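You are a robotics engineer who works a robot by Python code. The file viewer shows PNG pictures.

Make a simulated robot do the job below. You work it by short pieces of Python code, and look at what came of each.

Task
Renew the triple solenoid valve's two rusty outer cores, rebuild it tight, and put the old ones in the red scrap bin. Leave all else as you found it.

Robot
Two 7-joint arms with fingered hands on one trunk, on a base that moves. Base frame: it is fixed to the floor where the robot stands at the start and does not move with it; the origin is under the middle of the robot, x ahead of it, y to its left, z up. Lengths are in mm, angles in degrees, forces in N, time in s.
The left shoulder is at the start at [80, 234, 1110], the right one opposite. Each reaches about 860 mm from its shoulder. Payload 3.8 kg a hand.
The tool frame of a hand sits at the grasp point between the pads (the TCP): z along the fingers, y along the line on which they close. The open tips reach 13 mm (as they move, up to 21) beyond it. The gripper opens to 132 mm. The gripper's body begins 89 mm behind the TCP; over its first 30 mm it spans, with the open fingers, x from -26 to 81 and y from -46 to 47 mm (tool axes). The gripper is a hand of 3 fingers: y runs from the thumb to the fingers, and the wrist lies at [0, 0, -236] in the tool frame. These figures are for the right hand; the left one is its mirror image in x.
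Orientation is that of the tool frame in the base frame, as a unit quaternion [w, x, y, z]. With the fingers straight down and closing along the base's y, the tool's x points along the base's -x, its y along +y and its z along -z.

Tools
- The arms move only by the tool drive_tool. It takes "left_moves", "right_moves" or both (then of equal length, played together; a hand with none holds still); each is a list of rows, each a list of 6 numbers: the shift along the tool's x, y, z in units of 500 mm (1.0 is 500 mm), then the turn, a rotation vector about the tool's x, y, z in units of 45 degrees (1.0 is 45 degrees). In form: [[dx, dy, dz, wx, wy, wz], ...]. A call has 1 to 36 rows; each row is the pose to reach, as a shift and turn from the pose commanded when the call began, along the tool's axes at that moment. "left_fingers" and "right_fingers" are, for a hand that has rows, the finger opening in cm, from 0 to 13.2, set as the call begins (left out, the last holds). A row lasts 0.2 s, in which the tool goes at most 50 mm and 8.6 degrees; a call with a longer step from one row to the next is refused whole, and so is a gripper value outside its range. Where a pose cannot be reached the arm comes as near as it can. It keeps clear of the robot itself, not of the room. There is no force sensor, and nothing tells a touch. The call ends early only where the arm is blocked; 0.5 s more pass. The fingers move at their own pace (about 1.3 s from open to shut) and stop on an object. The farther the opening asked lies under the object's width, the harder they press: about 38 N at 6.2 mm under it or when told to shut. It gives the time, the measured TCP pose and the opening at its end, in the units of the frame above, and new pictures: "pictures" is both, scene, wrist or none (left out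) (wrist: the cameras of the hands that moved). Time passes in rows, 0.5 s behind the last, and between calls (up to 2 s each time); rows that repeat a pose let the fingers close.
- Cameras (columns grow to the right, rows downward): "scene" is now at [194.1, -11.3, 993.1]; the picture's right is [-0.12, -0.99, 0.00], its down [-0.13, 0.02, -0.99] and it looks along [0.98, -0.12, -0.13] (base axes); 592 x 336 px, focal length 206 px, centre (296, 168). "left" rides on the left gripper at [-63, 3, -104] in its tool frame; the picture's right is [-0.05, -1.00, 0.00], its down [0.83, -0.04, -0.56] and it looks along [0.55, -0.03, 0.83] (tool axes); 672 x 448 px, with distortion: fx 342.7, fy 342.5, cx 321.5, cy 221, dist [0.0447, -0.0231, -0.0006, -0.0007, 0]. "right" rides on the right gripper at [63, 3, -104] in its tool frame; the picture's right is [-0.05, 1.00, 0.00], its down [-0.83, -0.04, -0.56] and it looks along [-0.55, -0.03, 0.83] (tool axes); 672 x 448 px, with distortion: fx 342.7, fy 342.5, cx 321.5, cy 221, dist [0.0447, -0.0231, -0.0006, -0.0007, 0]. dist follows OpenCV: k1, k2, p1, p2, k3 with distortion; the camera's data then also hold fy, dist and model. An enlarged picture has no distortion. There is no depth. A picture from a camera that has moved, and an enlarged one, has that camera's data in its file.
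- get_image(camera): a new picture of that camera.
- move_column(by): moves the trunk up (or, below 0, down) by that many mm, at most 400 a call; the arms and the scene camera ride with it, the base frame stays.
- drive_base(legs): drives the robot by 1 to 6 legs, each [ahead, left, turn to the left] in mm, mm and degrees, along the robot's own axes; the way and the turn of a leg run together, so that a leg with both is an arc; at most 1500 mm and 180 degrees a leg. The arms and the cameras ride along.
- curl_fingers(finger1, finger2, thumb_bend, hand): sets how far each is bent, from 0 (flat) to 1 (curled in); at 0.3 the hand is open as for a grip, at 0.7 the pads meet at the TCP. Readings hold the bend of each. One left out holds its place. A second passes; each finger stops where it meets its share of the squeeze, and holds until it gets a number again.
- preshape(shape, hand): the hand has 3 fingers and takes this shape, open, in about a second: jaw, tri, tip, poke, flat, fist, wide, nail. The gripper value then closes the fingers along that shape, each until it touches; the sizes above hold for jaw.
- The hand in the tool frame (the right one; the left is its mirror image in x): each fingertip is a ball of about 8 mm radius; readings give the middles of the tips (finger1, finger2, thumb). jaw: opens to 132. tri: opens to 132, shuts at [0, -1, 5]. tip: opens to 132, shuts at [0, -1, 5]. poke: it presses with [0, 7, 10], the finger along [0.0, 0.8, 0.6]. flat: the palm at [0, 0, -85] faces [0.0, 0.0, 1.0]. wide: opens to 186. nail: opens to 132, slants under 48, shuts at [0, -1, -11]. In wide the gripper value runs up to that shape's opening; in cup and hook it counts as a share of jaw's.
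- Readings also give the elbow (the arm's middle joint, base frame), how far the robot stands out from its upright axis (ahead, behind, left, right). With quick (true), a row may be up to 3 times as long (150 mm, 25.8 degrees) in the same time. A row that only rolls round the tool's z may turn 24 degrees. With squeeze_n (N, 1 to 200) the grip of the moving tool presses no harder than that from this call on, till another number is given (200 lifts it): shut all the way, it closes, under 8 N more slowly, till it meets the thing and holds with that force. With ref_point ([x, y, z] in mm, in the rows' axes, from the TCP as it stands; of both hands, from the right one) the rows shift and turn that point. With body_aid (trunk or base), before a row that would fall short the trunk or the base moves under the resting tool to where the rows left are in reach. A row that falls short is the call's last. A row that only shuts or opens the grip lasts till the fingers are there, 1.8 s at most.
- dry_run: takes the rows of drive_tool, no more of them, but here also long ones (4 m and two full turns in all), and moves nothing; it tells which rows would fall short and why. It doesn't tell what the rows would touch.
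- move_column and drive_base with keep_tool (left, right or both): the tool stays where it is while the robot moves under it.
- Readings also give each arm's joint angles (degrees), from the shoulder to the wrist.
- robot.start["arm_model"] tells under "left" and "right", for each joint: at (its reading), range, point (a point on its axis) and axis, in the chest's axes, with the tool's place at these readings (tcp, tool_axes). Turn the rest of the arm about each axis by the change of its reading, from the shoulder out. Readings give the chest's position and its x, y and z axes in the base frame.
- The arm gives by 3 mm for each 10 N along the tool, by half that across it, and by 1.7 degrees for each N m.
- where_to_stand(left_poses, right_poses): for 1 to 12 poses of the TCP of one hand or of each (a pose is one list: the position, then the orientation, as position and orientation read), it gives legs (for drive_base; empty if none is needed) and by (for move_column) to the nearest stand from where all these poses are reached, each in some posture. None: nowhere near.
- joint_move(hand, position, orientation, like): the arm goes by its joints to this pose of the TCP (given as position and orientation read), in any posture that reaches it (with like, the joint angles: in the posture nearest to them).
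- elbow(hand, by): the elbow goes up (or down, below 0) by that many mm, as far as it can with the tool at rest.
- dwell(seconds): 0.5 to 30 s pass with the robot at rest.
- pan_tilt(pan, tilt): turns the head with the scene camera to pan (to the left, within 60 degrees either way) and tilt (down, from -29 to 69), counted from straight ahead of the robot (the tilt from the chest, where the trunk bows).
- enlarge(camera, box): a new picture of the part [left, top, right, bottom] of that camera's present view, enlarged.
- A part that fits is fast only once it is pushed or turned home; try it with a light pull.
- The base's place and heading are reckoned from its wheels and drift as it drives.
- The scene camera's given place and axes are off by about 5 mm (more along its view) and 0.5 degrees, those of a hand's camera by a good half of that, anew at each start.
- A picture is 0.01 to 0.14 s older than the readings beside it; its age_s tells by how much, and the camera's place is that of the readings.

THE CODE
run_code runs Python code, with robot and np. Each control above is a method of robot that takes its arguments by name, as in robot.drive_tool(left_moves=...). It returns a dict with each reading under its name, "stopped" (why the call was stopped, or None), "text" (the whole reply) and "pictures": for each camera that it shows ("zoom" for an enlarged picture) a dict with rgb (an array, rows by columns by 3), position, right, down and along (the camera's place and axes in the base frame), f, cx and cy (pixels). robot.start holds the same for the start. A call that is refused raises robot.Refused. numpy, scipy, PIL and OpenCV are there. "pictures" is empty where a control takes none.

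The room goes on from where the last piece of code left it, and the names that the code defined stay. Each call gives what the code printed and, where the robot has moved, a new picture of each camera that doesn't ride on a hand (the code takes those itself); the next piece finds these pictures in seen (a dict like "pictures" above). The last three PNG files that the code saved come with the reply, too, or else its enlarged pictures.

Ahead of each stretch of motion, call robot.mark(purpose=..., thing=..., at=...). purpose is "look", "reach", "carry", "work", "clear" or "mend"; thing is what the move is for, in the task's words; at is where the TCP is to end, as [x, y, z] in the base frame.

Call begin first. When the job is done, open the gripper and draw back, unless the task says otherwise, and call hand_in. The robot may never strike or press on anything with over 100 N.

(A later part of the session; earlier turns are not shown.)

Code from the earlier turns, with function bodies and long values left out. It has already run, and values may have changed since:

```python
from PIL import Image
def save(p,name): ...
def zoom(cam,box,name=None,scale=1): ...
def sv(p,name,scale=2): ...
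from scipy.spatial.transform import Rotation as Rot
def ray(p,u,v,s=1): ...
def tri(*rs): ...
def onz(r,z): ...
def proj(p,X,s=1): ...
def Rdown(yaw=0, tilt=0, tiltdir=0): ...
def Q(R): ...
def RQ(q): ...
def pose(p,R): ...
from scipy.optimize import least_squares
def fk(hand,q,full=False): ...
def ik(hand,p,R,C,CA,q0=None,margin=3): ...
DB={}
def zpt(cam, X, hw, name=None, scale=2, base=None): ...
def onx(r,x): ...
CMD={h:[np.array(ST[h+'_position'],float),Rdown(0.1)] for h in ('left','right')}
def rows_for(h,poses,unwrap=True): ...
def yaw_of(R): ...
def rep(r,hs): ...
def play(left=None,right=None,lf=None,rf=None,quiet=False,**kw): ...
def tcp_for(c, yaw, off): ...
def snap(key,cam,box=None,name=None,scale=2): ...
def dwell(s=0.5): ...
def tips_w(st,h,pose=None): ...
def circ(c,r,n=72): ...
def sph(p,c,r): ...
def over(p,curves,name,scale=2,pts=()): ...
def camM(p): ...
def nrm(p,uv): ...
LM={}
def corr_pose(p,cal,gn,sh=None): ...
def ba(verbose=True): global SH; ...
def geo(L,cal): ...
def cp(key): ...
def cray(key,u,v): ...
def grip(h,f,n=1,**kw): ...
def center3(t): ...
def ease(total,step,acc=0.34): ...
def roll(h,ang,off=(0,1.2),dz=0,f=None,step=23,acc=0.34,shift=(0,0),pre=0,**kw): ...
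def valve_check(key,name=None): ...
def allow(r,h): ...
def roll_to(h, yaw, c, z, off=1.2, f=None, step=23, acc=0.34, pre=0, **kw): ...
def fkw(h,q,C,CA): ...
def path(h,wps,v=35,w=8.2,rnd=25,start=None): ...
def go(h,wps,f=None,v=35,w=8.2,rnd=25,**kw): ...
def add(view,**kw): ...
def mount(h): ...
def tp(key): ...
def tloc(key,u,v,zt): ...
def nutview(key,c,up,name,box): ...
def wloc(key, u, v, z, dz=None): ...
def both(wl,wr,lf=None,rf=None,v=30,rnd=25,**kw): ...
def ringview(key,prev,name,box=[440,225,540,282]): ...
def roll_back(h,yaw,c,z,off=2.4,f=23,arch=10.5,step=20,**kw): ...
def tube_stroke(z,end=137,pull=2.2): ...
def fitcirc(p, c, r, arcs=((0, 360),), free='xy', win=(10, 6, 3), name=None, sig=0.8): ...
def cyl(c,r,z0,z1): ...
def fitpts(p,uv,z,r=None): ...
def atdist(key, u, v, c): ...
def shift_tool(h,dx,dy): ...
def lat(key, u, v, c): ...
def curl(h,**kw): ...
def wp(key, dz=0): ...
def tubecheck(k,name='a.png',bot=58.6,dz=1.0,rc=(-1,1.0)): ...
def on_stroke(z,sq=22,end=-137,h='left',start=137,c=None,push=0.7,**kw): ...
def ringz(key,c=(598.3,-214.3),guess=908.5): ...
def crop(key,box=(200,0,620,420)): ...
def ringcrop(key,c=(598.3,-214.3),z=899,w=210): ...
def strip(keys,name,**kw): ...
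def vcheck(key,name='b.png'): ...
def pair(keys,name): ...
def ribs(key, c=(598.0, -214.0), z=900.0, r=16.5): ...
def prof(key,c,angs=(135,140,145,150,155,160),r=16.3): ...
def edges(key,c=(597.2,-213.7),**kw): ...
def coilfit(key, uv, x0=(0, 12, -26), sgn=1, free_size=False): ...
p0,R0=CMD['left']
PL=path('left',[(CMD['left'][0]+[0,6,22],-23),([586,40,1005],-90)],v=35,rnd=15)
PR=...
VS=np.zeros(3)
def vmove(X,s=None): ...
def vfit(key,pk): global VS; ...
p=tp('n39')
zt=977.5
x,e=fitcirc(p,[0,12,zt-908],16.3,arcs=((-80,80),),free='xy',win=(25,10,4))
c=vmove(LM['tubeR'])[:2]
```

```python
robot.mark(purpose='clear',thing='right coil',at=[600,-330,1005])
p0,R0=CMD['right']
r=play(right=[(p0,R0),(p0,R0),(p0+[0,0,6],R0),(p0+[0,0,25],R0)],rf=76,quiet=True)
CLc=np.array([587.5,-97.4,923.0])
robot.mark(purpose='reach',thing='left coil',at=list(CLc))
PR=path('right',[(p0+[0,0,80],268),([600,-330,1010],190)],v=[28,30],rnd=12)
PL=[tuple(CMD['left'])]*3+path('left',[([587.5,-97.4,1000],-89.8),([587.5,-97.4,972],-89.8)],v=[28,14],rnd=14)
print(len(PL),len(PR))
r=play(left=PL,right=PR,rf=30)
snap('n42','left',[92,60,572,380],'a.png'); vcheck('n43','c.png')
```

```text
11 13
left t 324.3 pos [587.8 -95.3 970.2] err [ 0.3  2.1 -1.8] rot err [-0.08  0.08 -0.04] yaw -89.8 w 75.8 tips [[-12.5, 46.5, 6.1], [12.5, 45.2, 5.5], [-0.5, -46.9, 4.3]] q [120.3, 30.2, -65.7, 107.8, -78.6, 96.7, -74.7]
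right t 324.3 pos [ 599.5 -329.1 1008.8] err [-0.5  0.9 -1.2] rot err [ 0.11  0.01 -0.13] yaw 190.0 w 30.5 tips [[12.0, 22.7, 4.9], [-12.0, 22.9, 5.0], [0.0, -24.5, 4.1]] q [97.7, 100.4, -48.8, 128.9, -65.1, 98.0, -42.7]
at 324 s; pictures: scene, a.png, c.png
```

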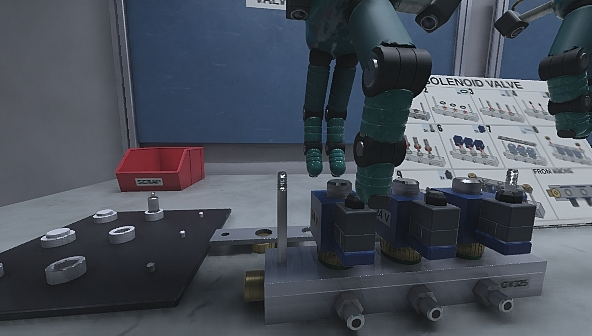

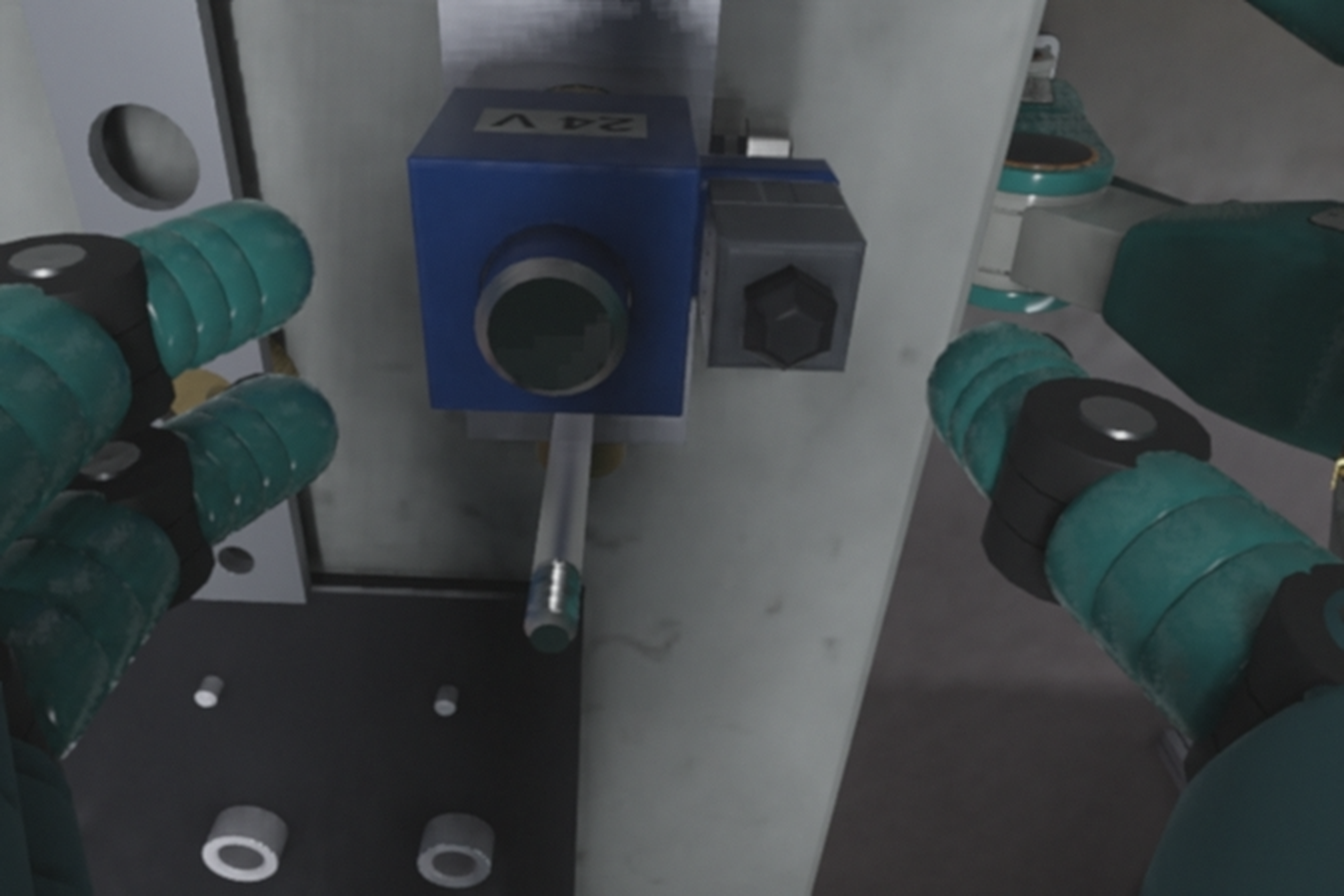

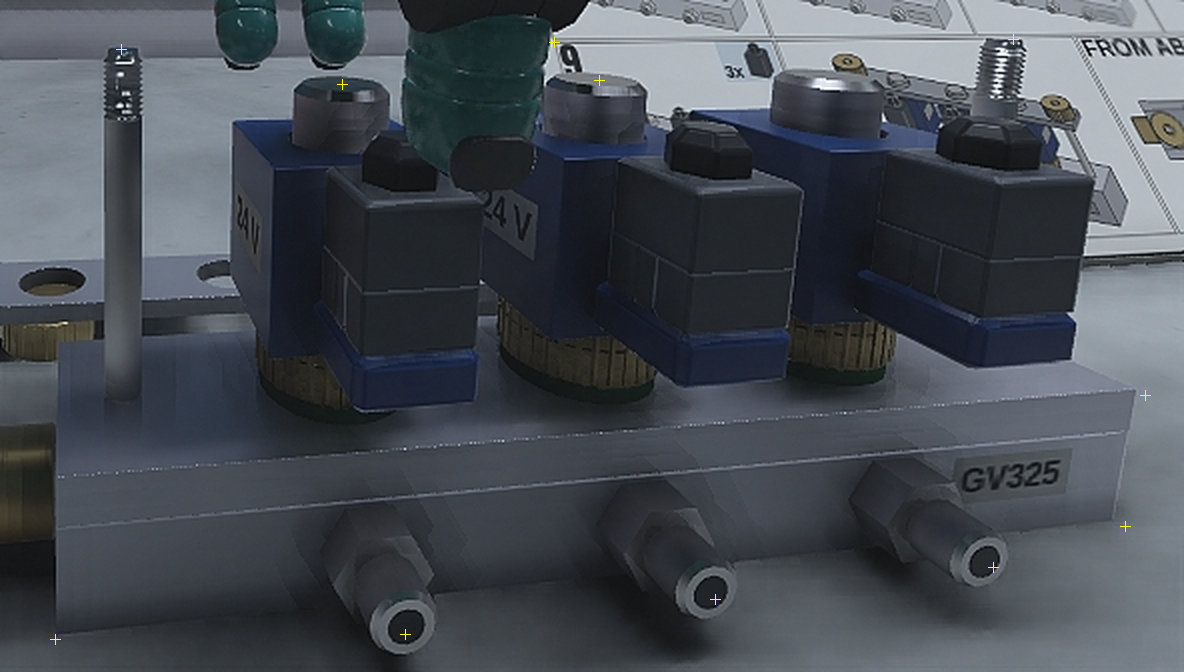

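```python
x,b=coilfit('n42',[(698,168),(410,157),(431,408),(683,415),(690,97),(455,88)],x0=(0,11,24),sgn=-1)
print(CMD['left'][0]+CMD['left'][1].apply(x[:3]))
print(fitcirc(tp('n42'),[x[0],x[1],x[2]-12],8.15,free='xy',win=(14,8,4)))
for nm,(u,v) in dict(nail=(492,190),f1=(247,68),f2=(335,68)).items(): print(nm,lat('n43',u,v,np.array([587.5+(-46 if nm=='nail' else 46),-97.4])))
```

```text
top [-0.87  9.65 23.32] rot [ 0.01  0.61 -1.03] bottom [-0.45  9.64 62.32] res 2.2
[597.15 -98.24 948.68]
(array([-0.76,  9.56, 11.32,  8.15]), 0.29)
nail (-2.93, 955.1, array([0.47, 0.88]))
f1 (12.11, 955.75, array([0.27, 0.96]))
f2 (-10.14, 956.49, array([0.27, 0.96]))
at 324 s; pictures: none, as the robot has not moved
```

```python
CLc=np.array([585.7,-98.0,923.3]); YCL=-89.0
r=go('left',[([585.7,-98.0,960],YCL),(CLc,YCL)],v=[12,14],rnd=4)
snap('n44','left',[92,60,572,380],'a.png')
```

```text
left t 325.7 pos [586.8 -94.2 923.2] err [ 1.1  3.8 -0.1] rot err [-0.    0.16 -0.19] yaw -89.0 w 75.8 tips [[-12.5, 46.5, 6.1], [12.5, 45.2, 5.5], [-0.5, -46.9, 4.3]] q [116.0, 29.4, -69.5, 110.1, -83.9, 93.4, -72.8]
at 326 s; pictures: scene, a.png
```

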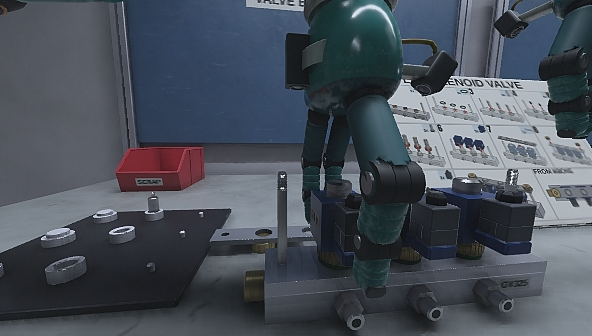

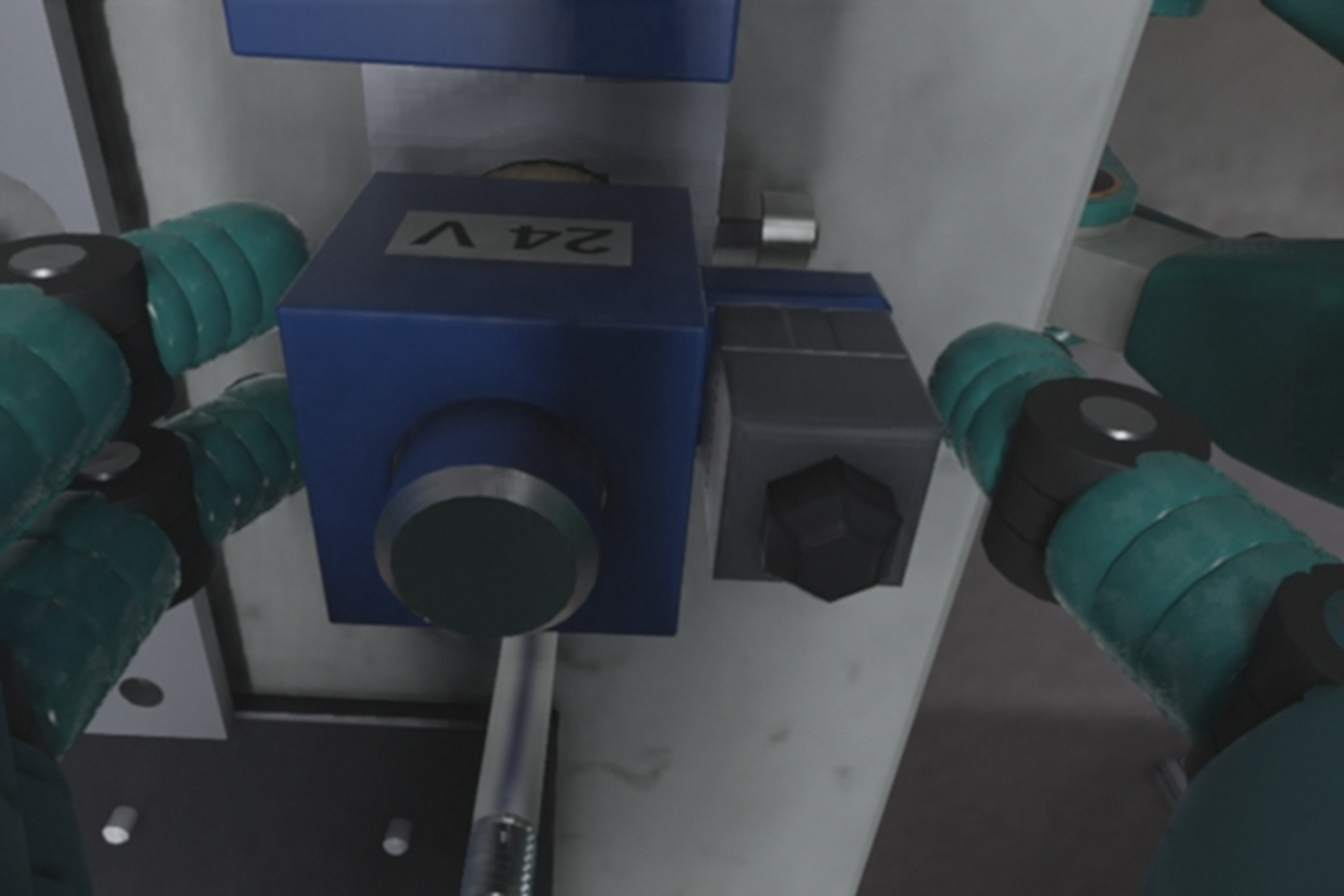

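```python
x,b=coilfit('n44',[(705,325),(278,307),(329,623),(676,635),(688,187),(376,172)],x0=(0,11,-24),sgn=-1)
```

```text
top [ -1.74  11.75 -24.5 ] rot [-0.29  0.54 -0.19] bottom [-1.38 11.94 14.5 ] res 1.5
at 326 s; pictures: none, as the robot has not moved
```

```python
CLc=shift_tool('left',-1.5,0); R=CMD['left'][1]
r=play(left=[(CLc,R),(CLc,R),(CLc,R)],lf=0,squeeze_n=15)
snap('n45','left',[92,60,572,380],'a.png')
```

```text
left t 326.8 pos [585.4 -96.7 923.3] err [-0.33  2.8   0.  ] rot err [-0.    0.16 -0.19] yaw -89.0 w 59.5 tips [[-12.3, 38.4, 6.0], [11.6, 39.1, 4.6], [-0.8, -37.8, 4.6]] q [116.1, 29.0, -69.5, 109.8, -84.0, 93.4, -72.8]
at 327 s; pictures: scene, a.png
```

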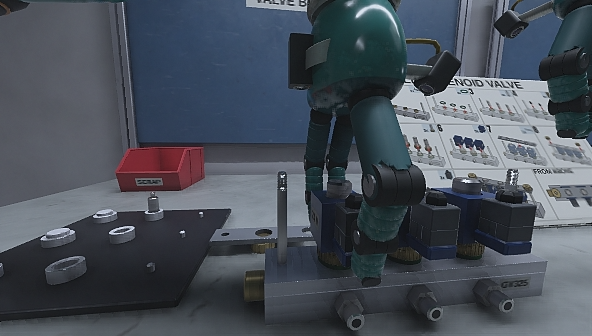

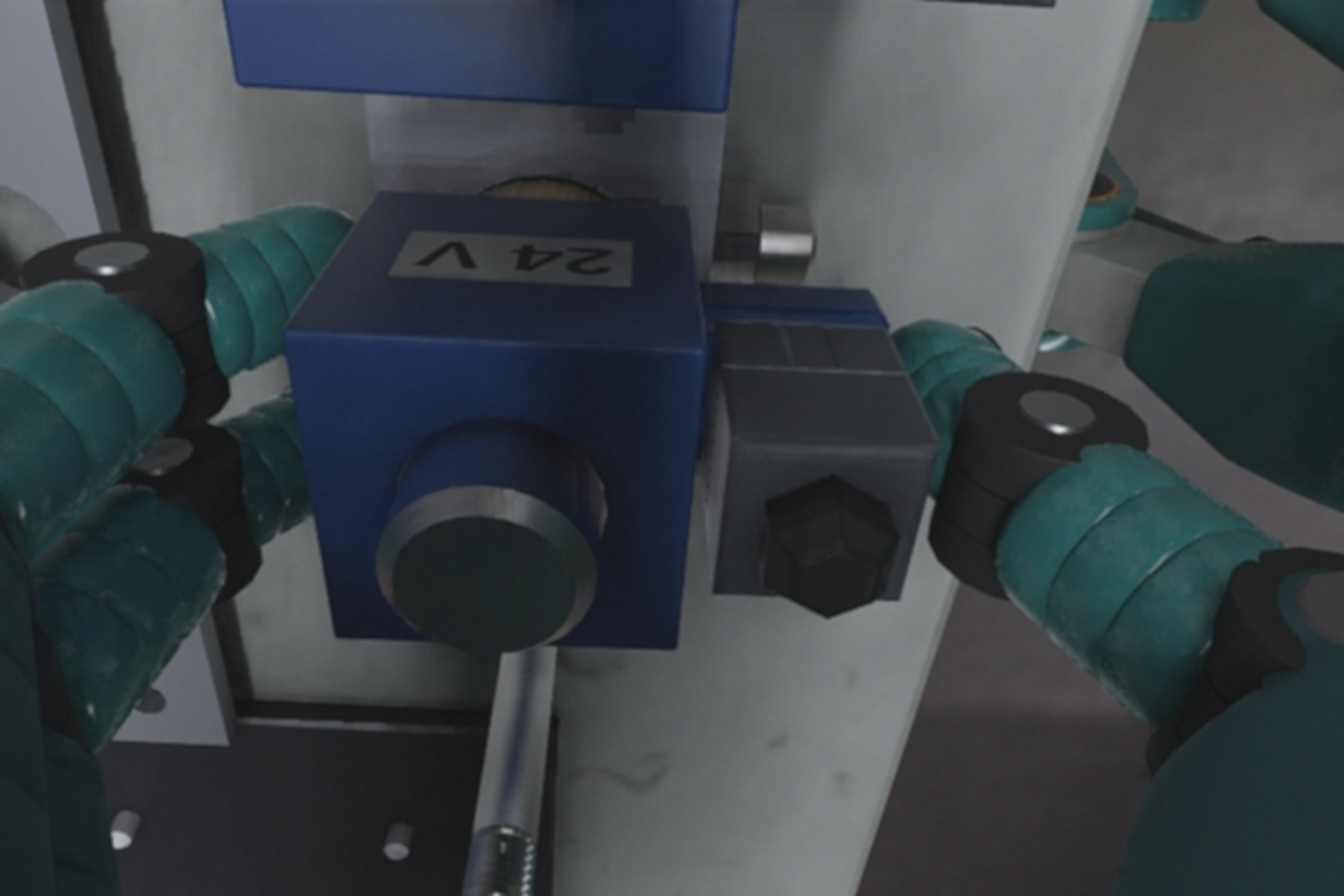

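```python
CPL=np.array([765.,-40,877.5])
robot.mark(purpose='carry',thing='left coil',at=list(CPL))
PL=path('left',[(CLc+[0.8,0,62],YCL),(CLc+[8,2,80],YCL),([750,-45,990],YCL),([765,-40,930],YCL),([765,-40,886],YCL)],v=[11,18,30,28,16],rnd=14)
PR=path('right',[([600,-310,1010],43)],v=30,w=7.5)
print(len(PL),len(PR))
r=play(left=PL,right=PR)
snap('n46','left',[92,60,572,380],'a.png'); snap('n47','scene',[220,170,340,270],'b.png')
```

```text
18 21
left t 331.4 pos [763.2 -37.7 885.6] err [-1.8  2.3 -0.4] rot err [-0.    0.16 -0.19] yaw -89.0 w 56.5 tips [[-11.9, 37.3, 4.3], [11.8, 37.2, 4.8], [0.2, -36.8, 3.5]] q [109.0, 33.8, -70.9, 81.6, -90.8, 92.3, -107.9]
right t 331.4 pos [ 601.5 -309.6 1009.1] err [ 1.5  0.4 -0.9] rot err [ 0.15 -0.06 -0.44] yaw 43.0 w 30.5 tips [[12.0, 22.7, 4.9], [-12.0, 22.9, 5.0], [0.0, -24.5, 4.1]] q [104.2, 97.2, -55.7, 129.8, -65.6, 97.0, 108.3]
at 331 s; pictures: scene, a.png, b.png
```

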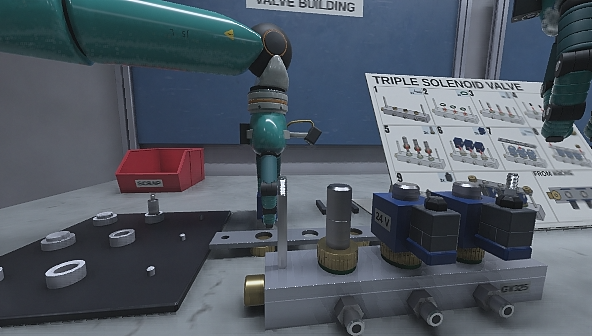

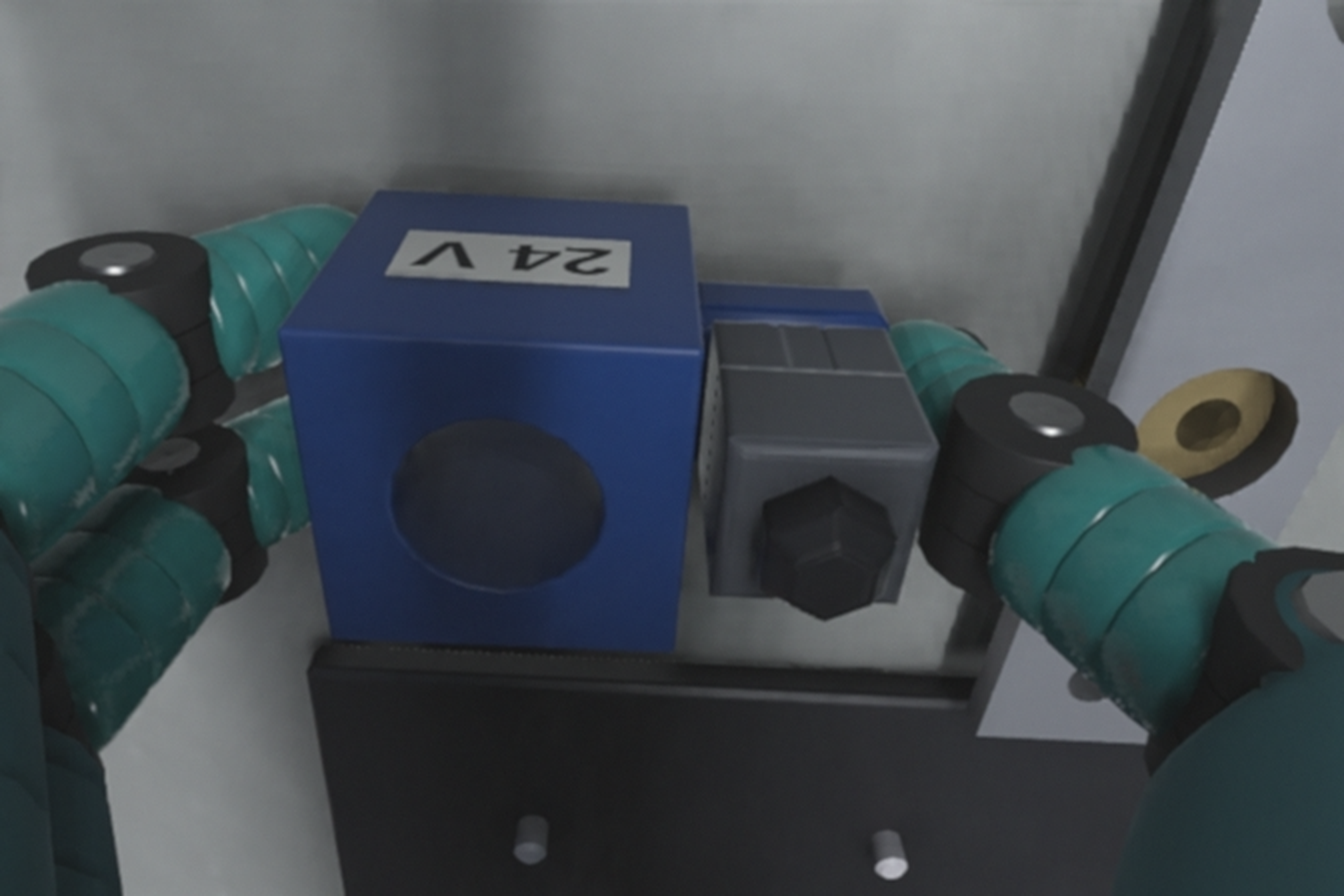

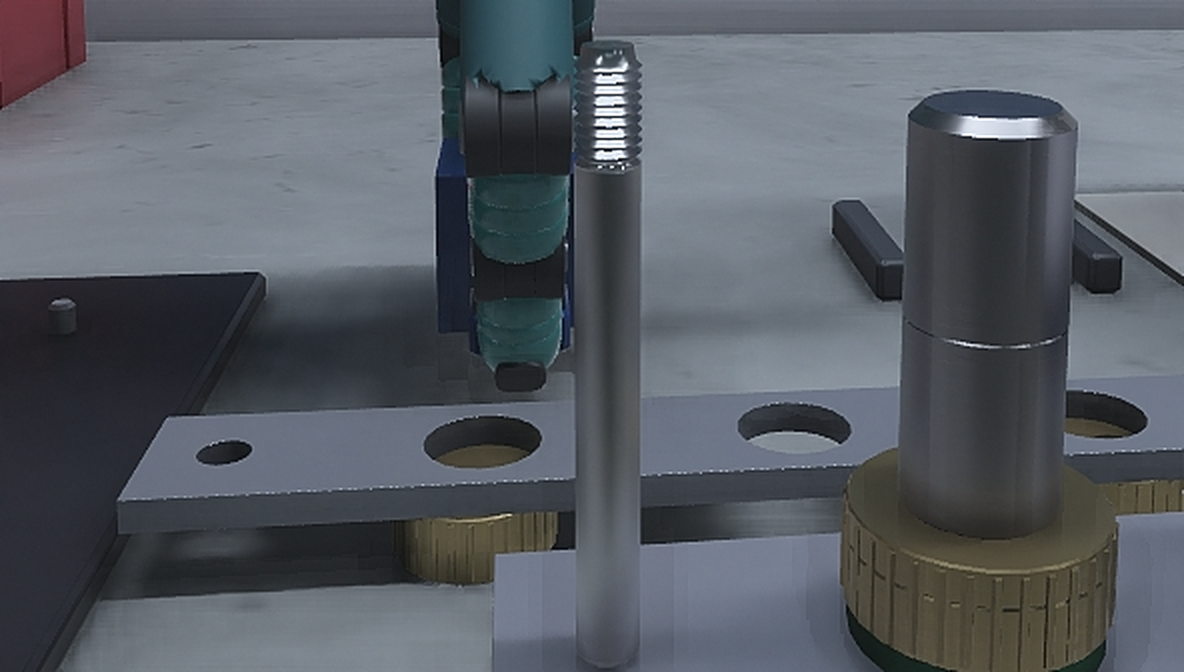

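```python
a=onx(cray('n47',440,331),756.0); b=onx(cray('n47',520,390),727.0); print(a,b)
dz=min(a[2],b[2])-860.7-0.2; print(dz)
CPL=CMD['left'][0]-[0,0,dz]
r=go('left',[(CPL,YCL)],v=5)
r=grip('left',74)
snap('n48','left',[92,60,572,380],'a.png')
```

```text
[756.   -20.92 871.91] [727.   -39.71 869.28]
8.37588938713559
left t 332.3 pos [764.2 -39.8 876.9] err [-0.8   0.2  -0.72] rot err [-0.    0.16 -0.19] yaw -89.0 w 56.5 tips [[-11.9, 37.3, 4.3], [11.8, 37.2, 4.8], [0.2, -36.8, 3.5]] q [108.3, 33.4, -71.3, 81.2, -91.5, 91.6, -108.2]
left t 333.5 pos [764.2 -40.  876.9] err [-0.8   0.   -0.72] rot err [-0.    0.16 -0.19] yaw -89.0 w 72.5 tips [[-11.4, 44.4, 5.1], [12.3, 44.0, 5.5], [-0.5, -45.6, 3.9]] q [108.3, 33.4, -71.3, 81.2, -91.5, 91.6, -108.2]
at 334 s; pictures: scene, a.png
```

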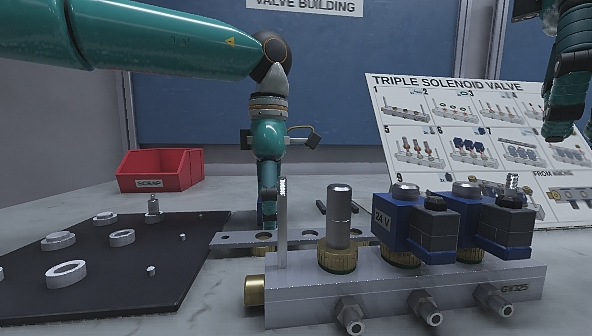

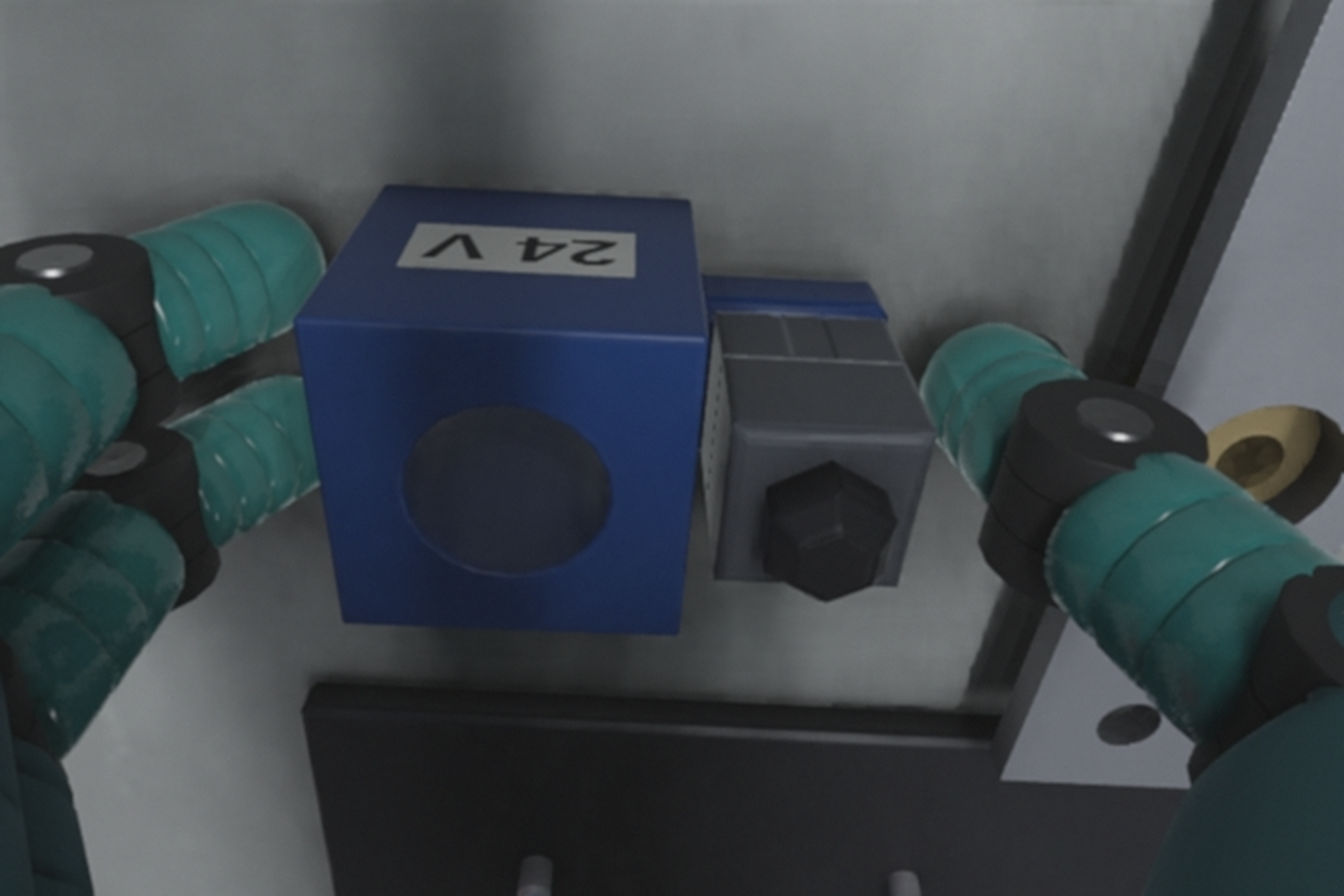

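```python
TL=np.array([596.8,-96.3])
robot.mark(purpose='reach',thing='left tube',at=[*tcp_for([*TL,957.5],43,2.4)])
PL=path('left',[(CPL+[0,0,62],YCL),([720,50,985],-84),([615,150,1000],-78)],v=[20,35,35],rnd=18)
PR=[tuple(CMD['right'])]*4+path('right',[(tcp_for([*TL,1002],43,2.4),43),(tcp_for([*TL,978],43,2.4),43)],v=[33,12],rnd=14)
print(len(PL),len(PR))
r=play(left=PL,right=PR,rf=25)
snap('n49','right',[205,110,475,290],'a.png'); snap('n50','scene',[270,130,410,290],'b.png')
p=wp('n49',1.0)
x,e=fitcirc(p,[*TL,959.1],8.15,free='xyz',win=(20,10,4)); print(x,e)
x2,e=fitcirc(p,[*TL,959.1],8.15,free='xy',win=(20,10,4)); print(x2,e)
over(p,[circ(x2[:3],x2[3]),circ([x2[0],x2[1],908],16.3)],'a.png')
```

```text
12 14
left t 336.7 pos [614.5 152.6 998.6] err [-0.5  2.6 -1.4] rot err [-0.11  0.23 -0.3 ] yaw -78.0 w 72.6 tips [[-11.4, 44.4, 5.1], [12.3, 44.0, 5.5], [-0.5, -45.6, 3.9]] q [108.6, 76.4, -55.7, 127.9, -68.7, 99.4, -88.2]
right t 336.7 pos [599.7 -96.9 978. ] err [1.26 1.16 0.  ] rot err [ 0.11  0.04 -0.29] yaw 43.0 w 24.1 tips [[12.5, 19.8, 5.6], [-12.0, 20.8, 5.2], [0.9, -21.7, 3.5]] q [117.5, 55.5, -65.5, 124.2, -72.8, 94.4, 143.7]
[594.01 -98.75 964.75   8.15] 0.65
[596.17 -97.29 959.1    8.15] 0.27
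at 337 s; pictures: scene, b.png, a.png
```

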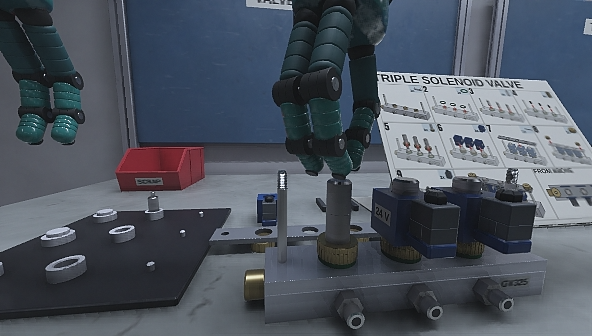

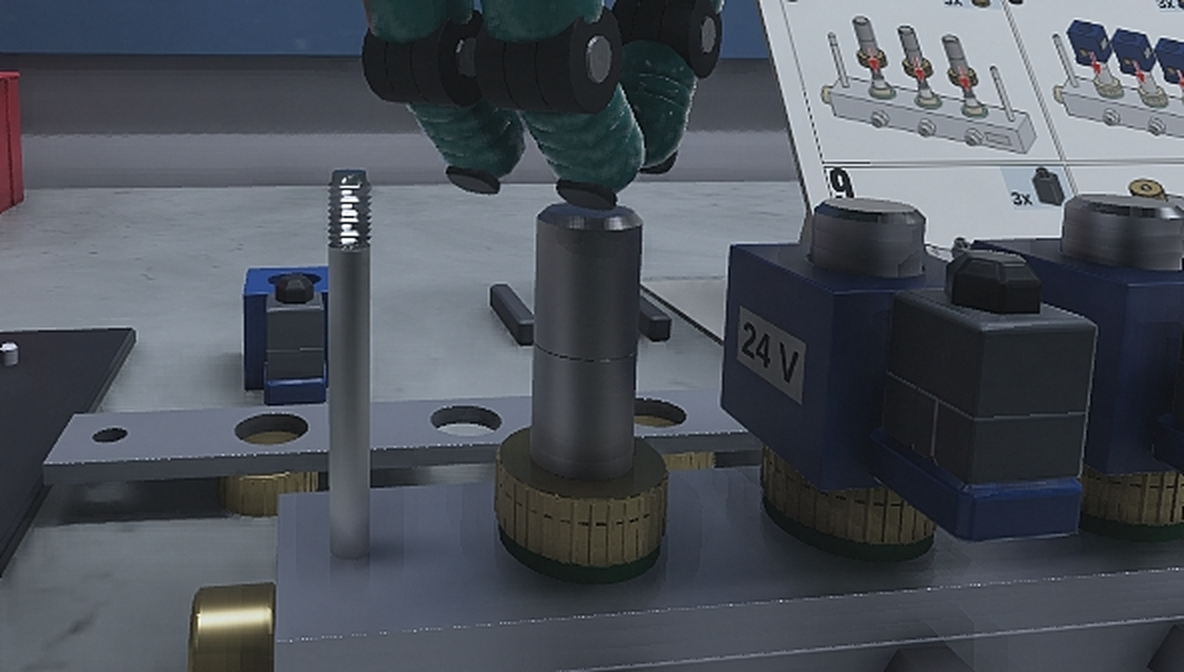

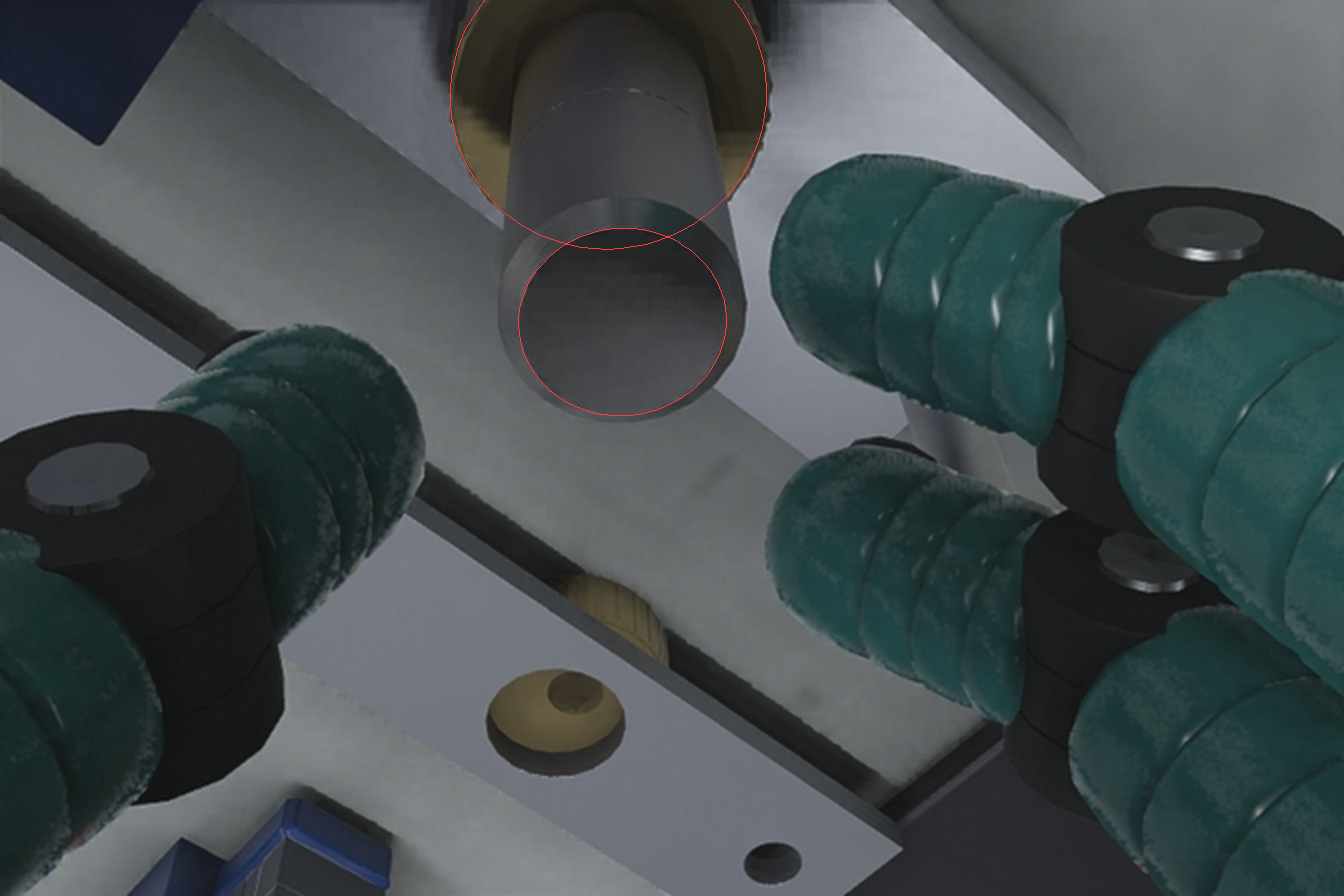

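```python
BOXL=[290,228,390,285]
snap('L0','scene',BOXL,'b.png'); snap('L0z','scene',[308,236,372,282])
TL=np.array([596.7,-96.8])
r=go('right',[(tcp_for([*TL,957.0],43,2.4),43)],v=10)
r=grip('right',0,squeeze_n=200); print(center3(r['right_fingertips']))
snap('n51','right',[205,90,475,290],'a.png'); snap('n51s','scene',BOXL); vcheck('n52','c.png')
```

```text
right t 337.9 pos [599.3 -98.3 956.6] err [ 0.96  0.26 -0.4 ] rot err [ 0.15 -0.06 -0.29] yaw 43.0 w 24.1 tips [[12.5, 19.8, 5.6], [-12.0, 20.8, 5.2], [0.9, -21.7, 3.5]] q [115.3, 55.4, -66.8, 125.7, -75.6, 93.0, 144.1]
right t 339.8 pos [599.4 -99.3 956. ] err [ 1.06 -0.74 -1.  ] rot err [ 0.15 -0.06 -0.29] yaw 43.0 w 10.8 tips [[11.8, 12.6, 4.4], [-12.3, 12.9, 5.4], [0.4, -12.4, 3.5]] q [115.2, 55.5, -66.8, 125.8, -75.7, 92.9, 144.2]
(array([-0.37,  3.05]), np.float64(15.469868626834547))
at 340 s; pictures: scene, b.png, a.png, c.png
```

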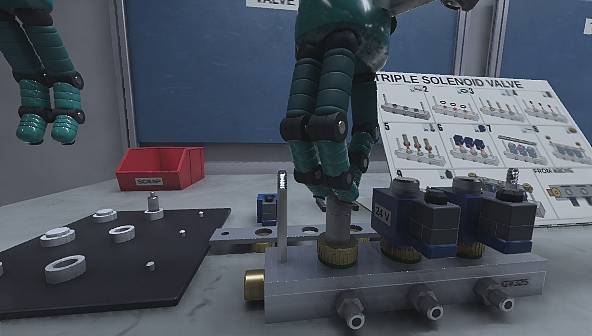

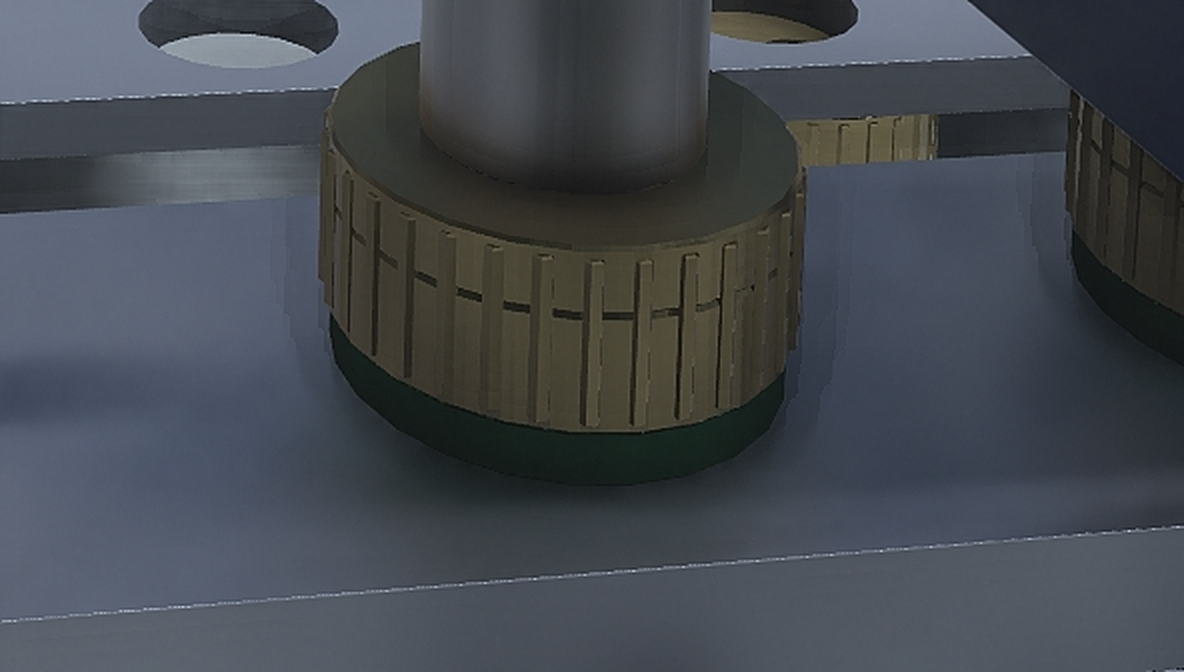

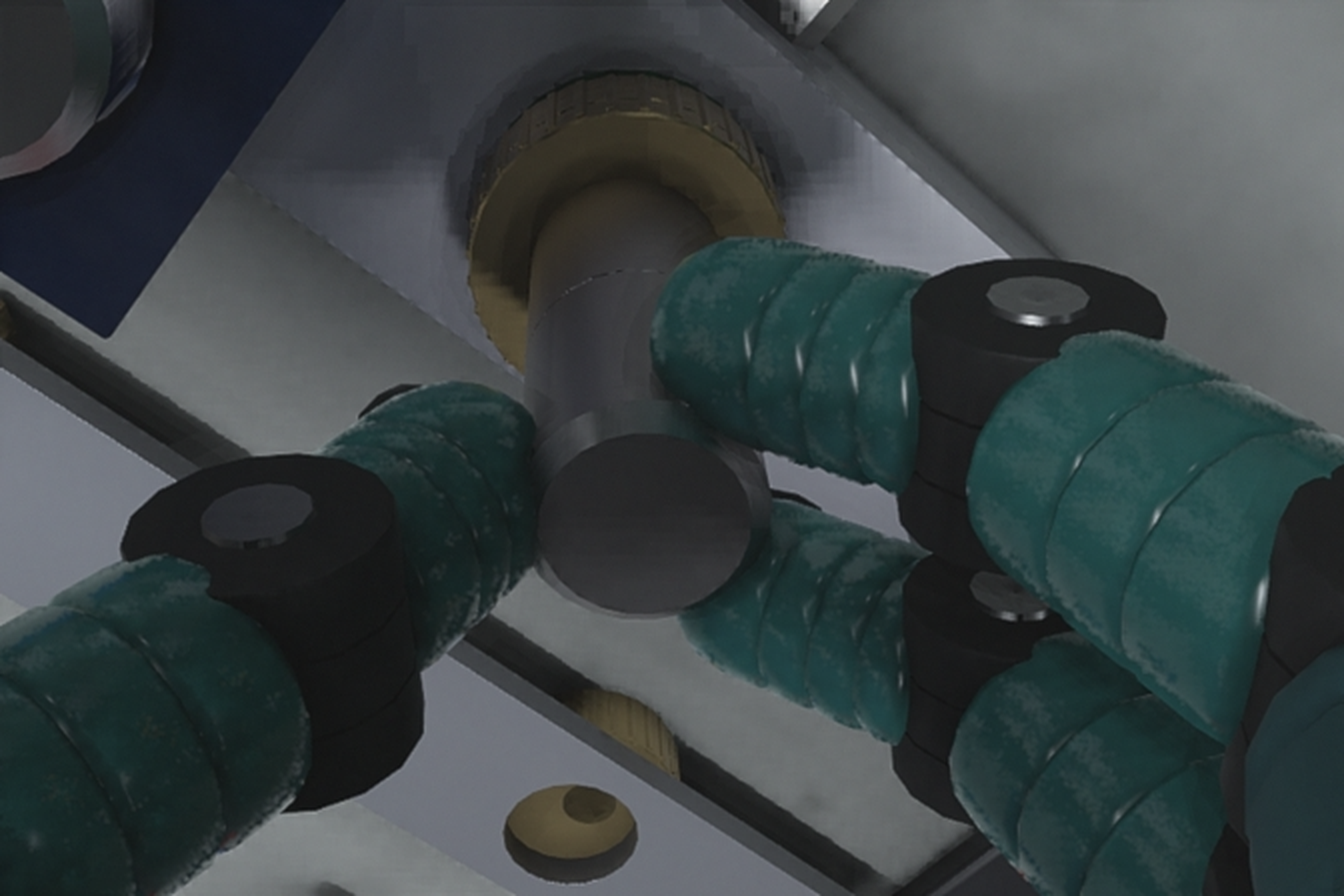

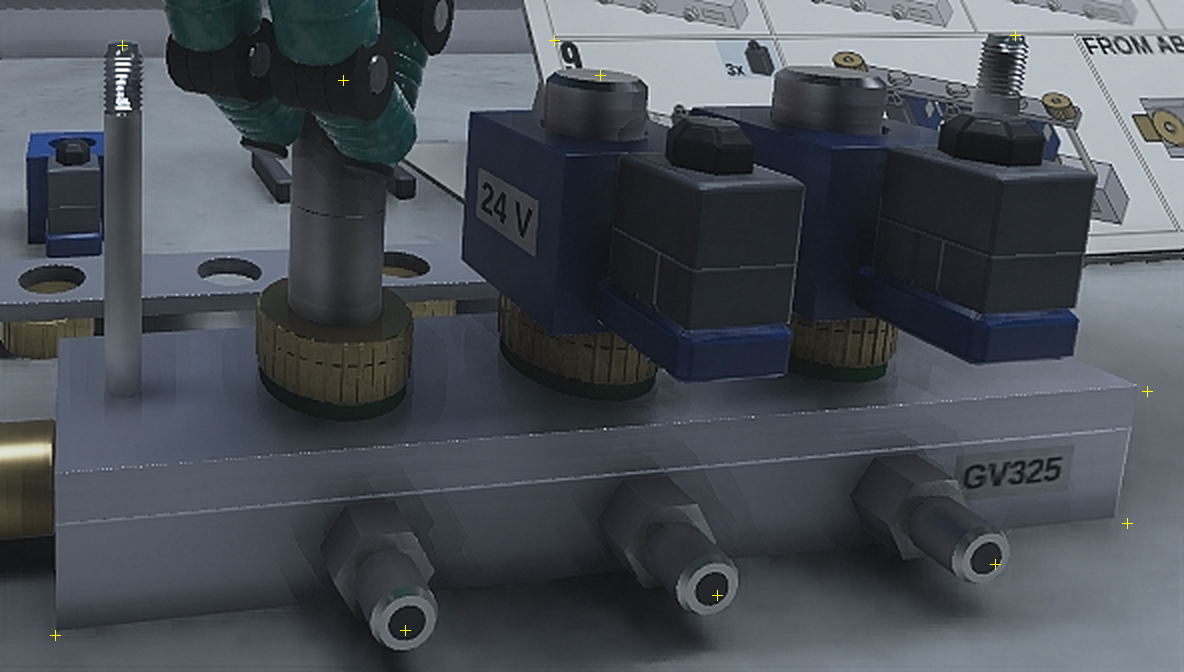

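```python
robot.mark(purpose='work',thing='left tube: unscrew',at=[*TL,961])
RB=[290,90,410,170]
snap('n53','right',RB)
r=roll_to('right',88,TL,957.1,off=2.4,acc=0.34,step=10); print(center3(r['right_fingertips']))
snap('n54','right',RB); snap('n54s','scene',BOXL); vcheck('n55','c.png')
pair(['n53','n54'],'a.png'); Image.fromarray(np.vstack([DB['n51s']['rgb'],DB['n54s']['rgb']])).resize((888,1008)).save('b.png')
```

```text
right t 341.6 pos [600.2 -97.5 956.4] err [ 1.1  -0.62 -0.7 ] rot err [-0.15  0.49 -0.27] yaw 88.0 w 10.7 tips [[11.8, 12.6, 4.4], [-12.3, 12.9, 5.4], [0.4, -12.4, 3.5]] q [112.5, 53.8, -63.9, 125.0, -76.5, 95.6, 99.8]
(array([-0.37,  3.05]), np.float64(15.469868626834547))
at 342 s; pictures: scene, c.png, a.png, b.png
```

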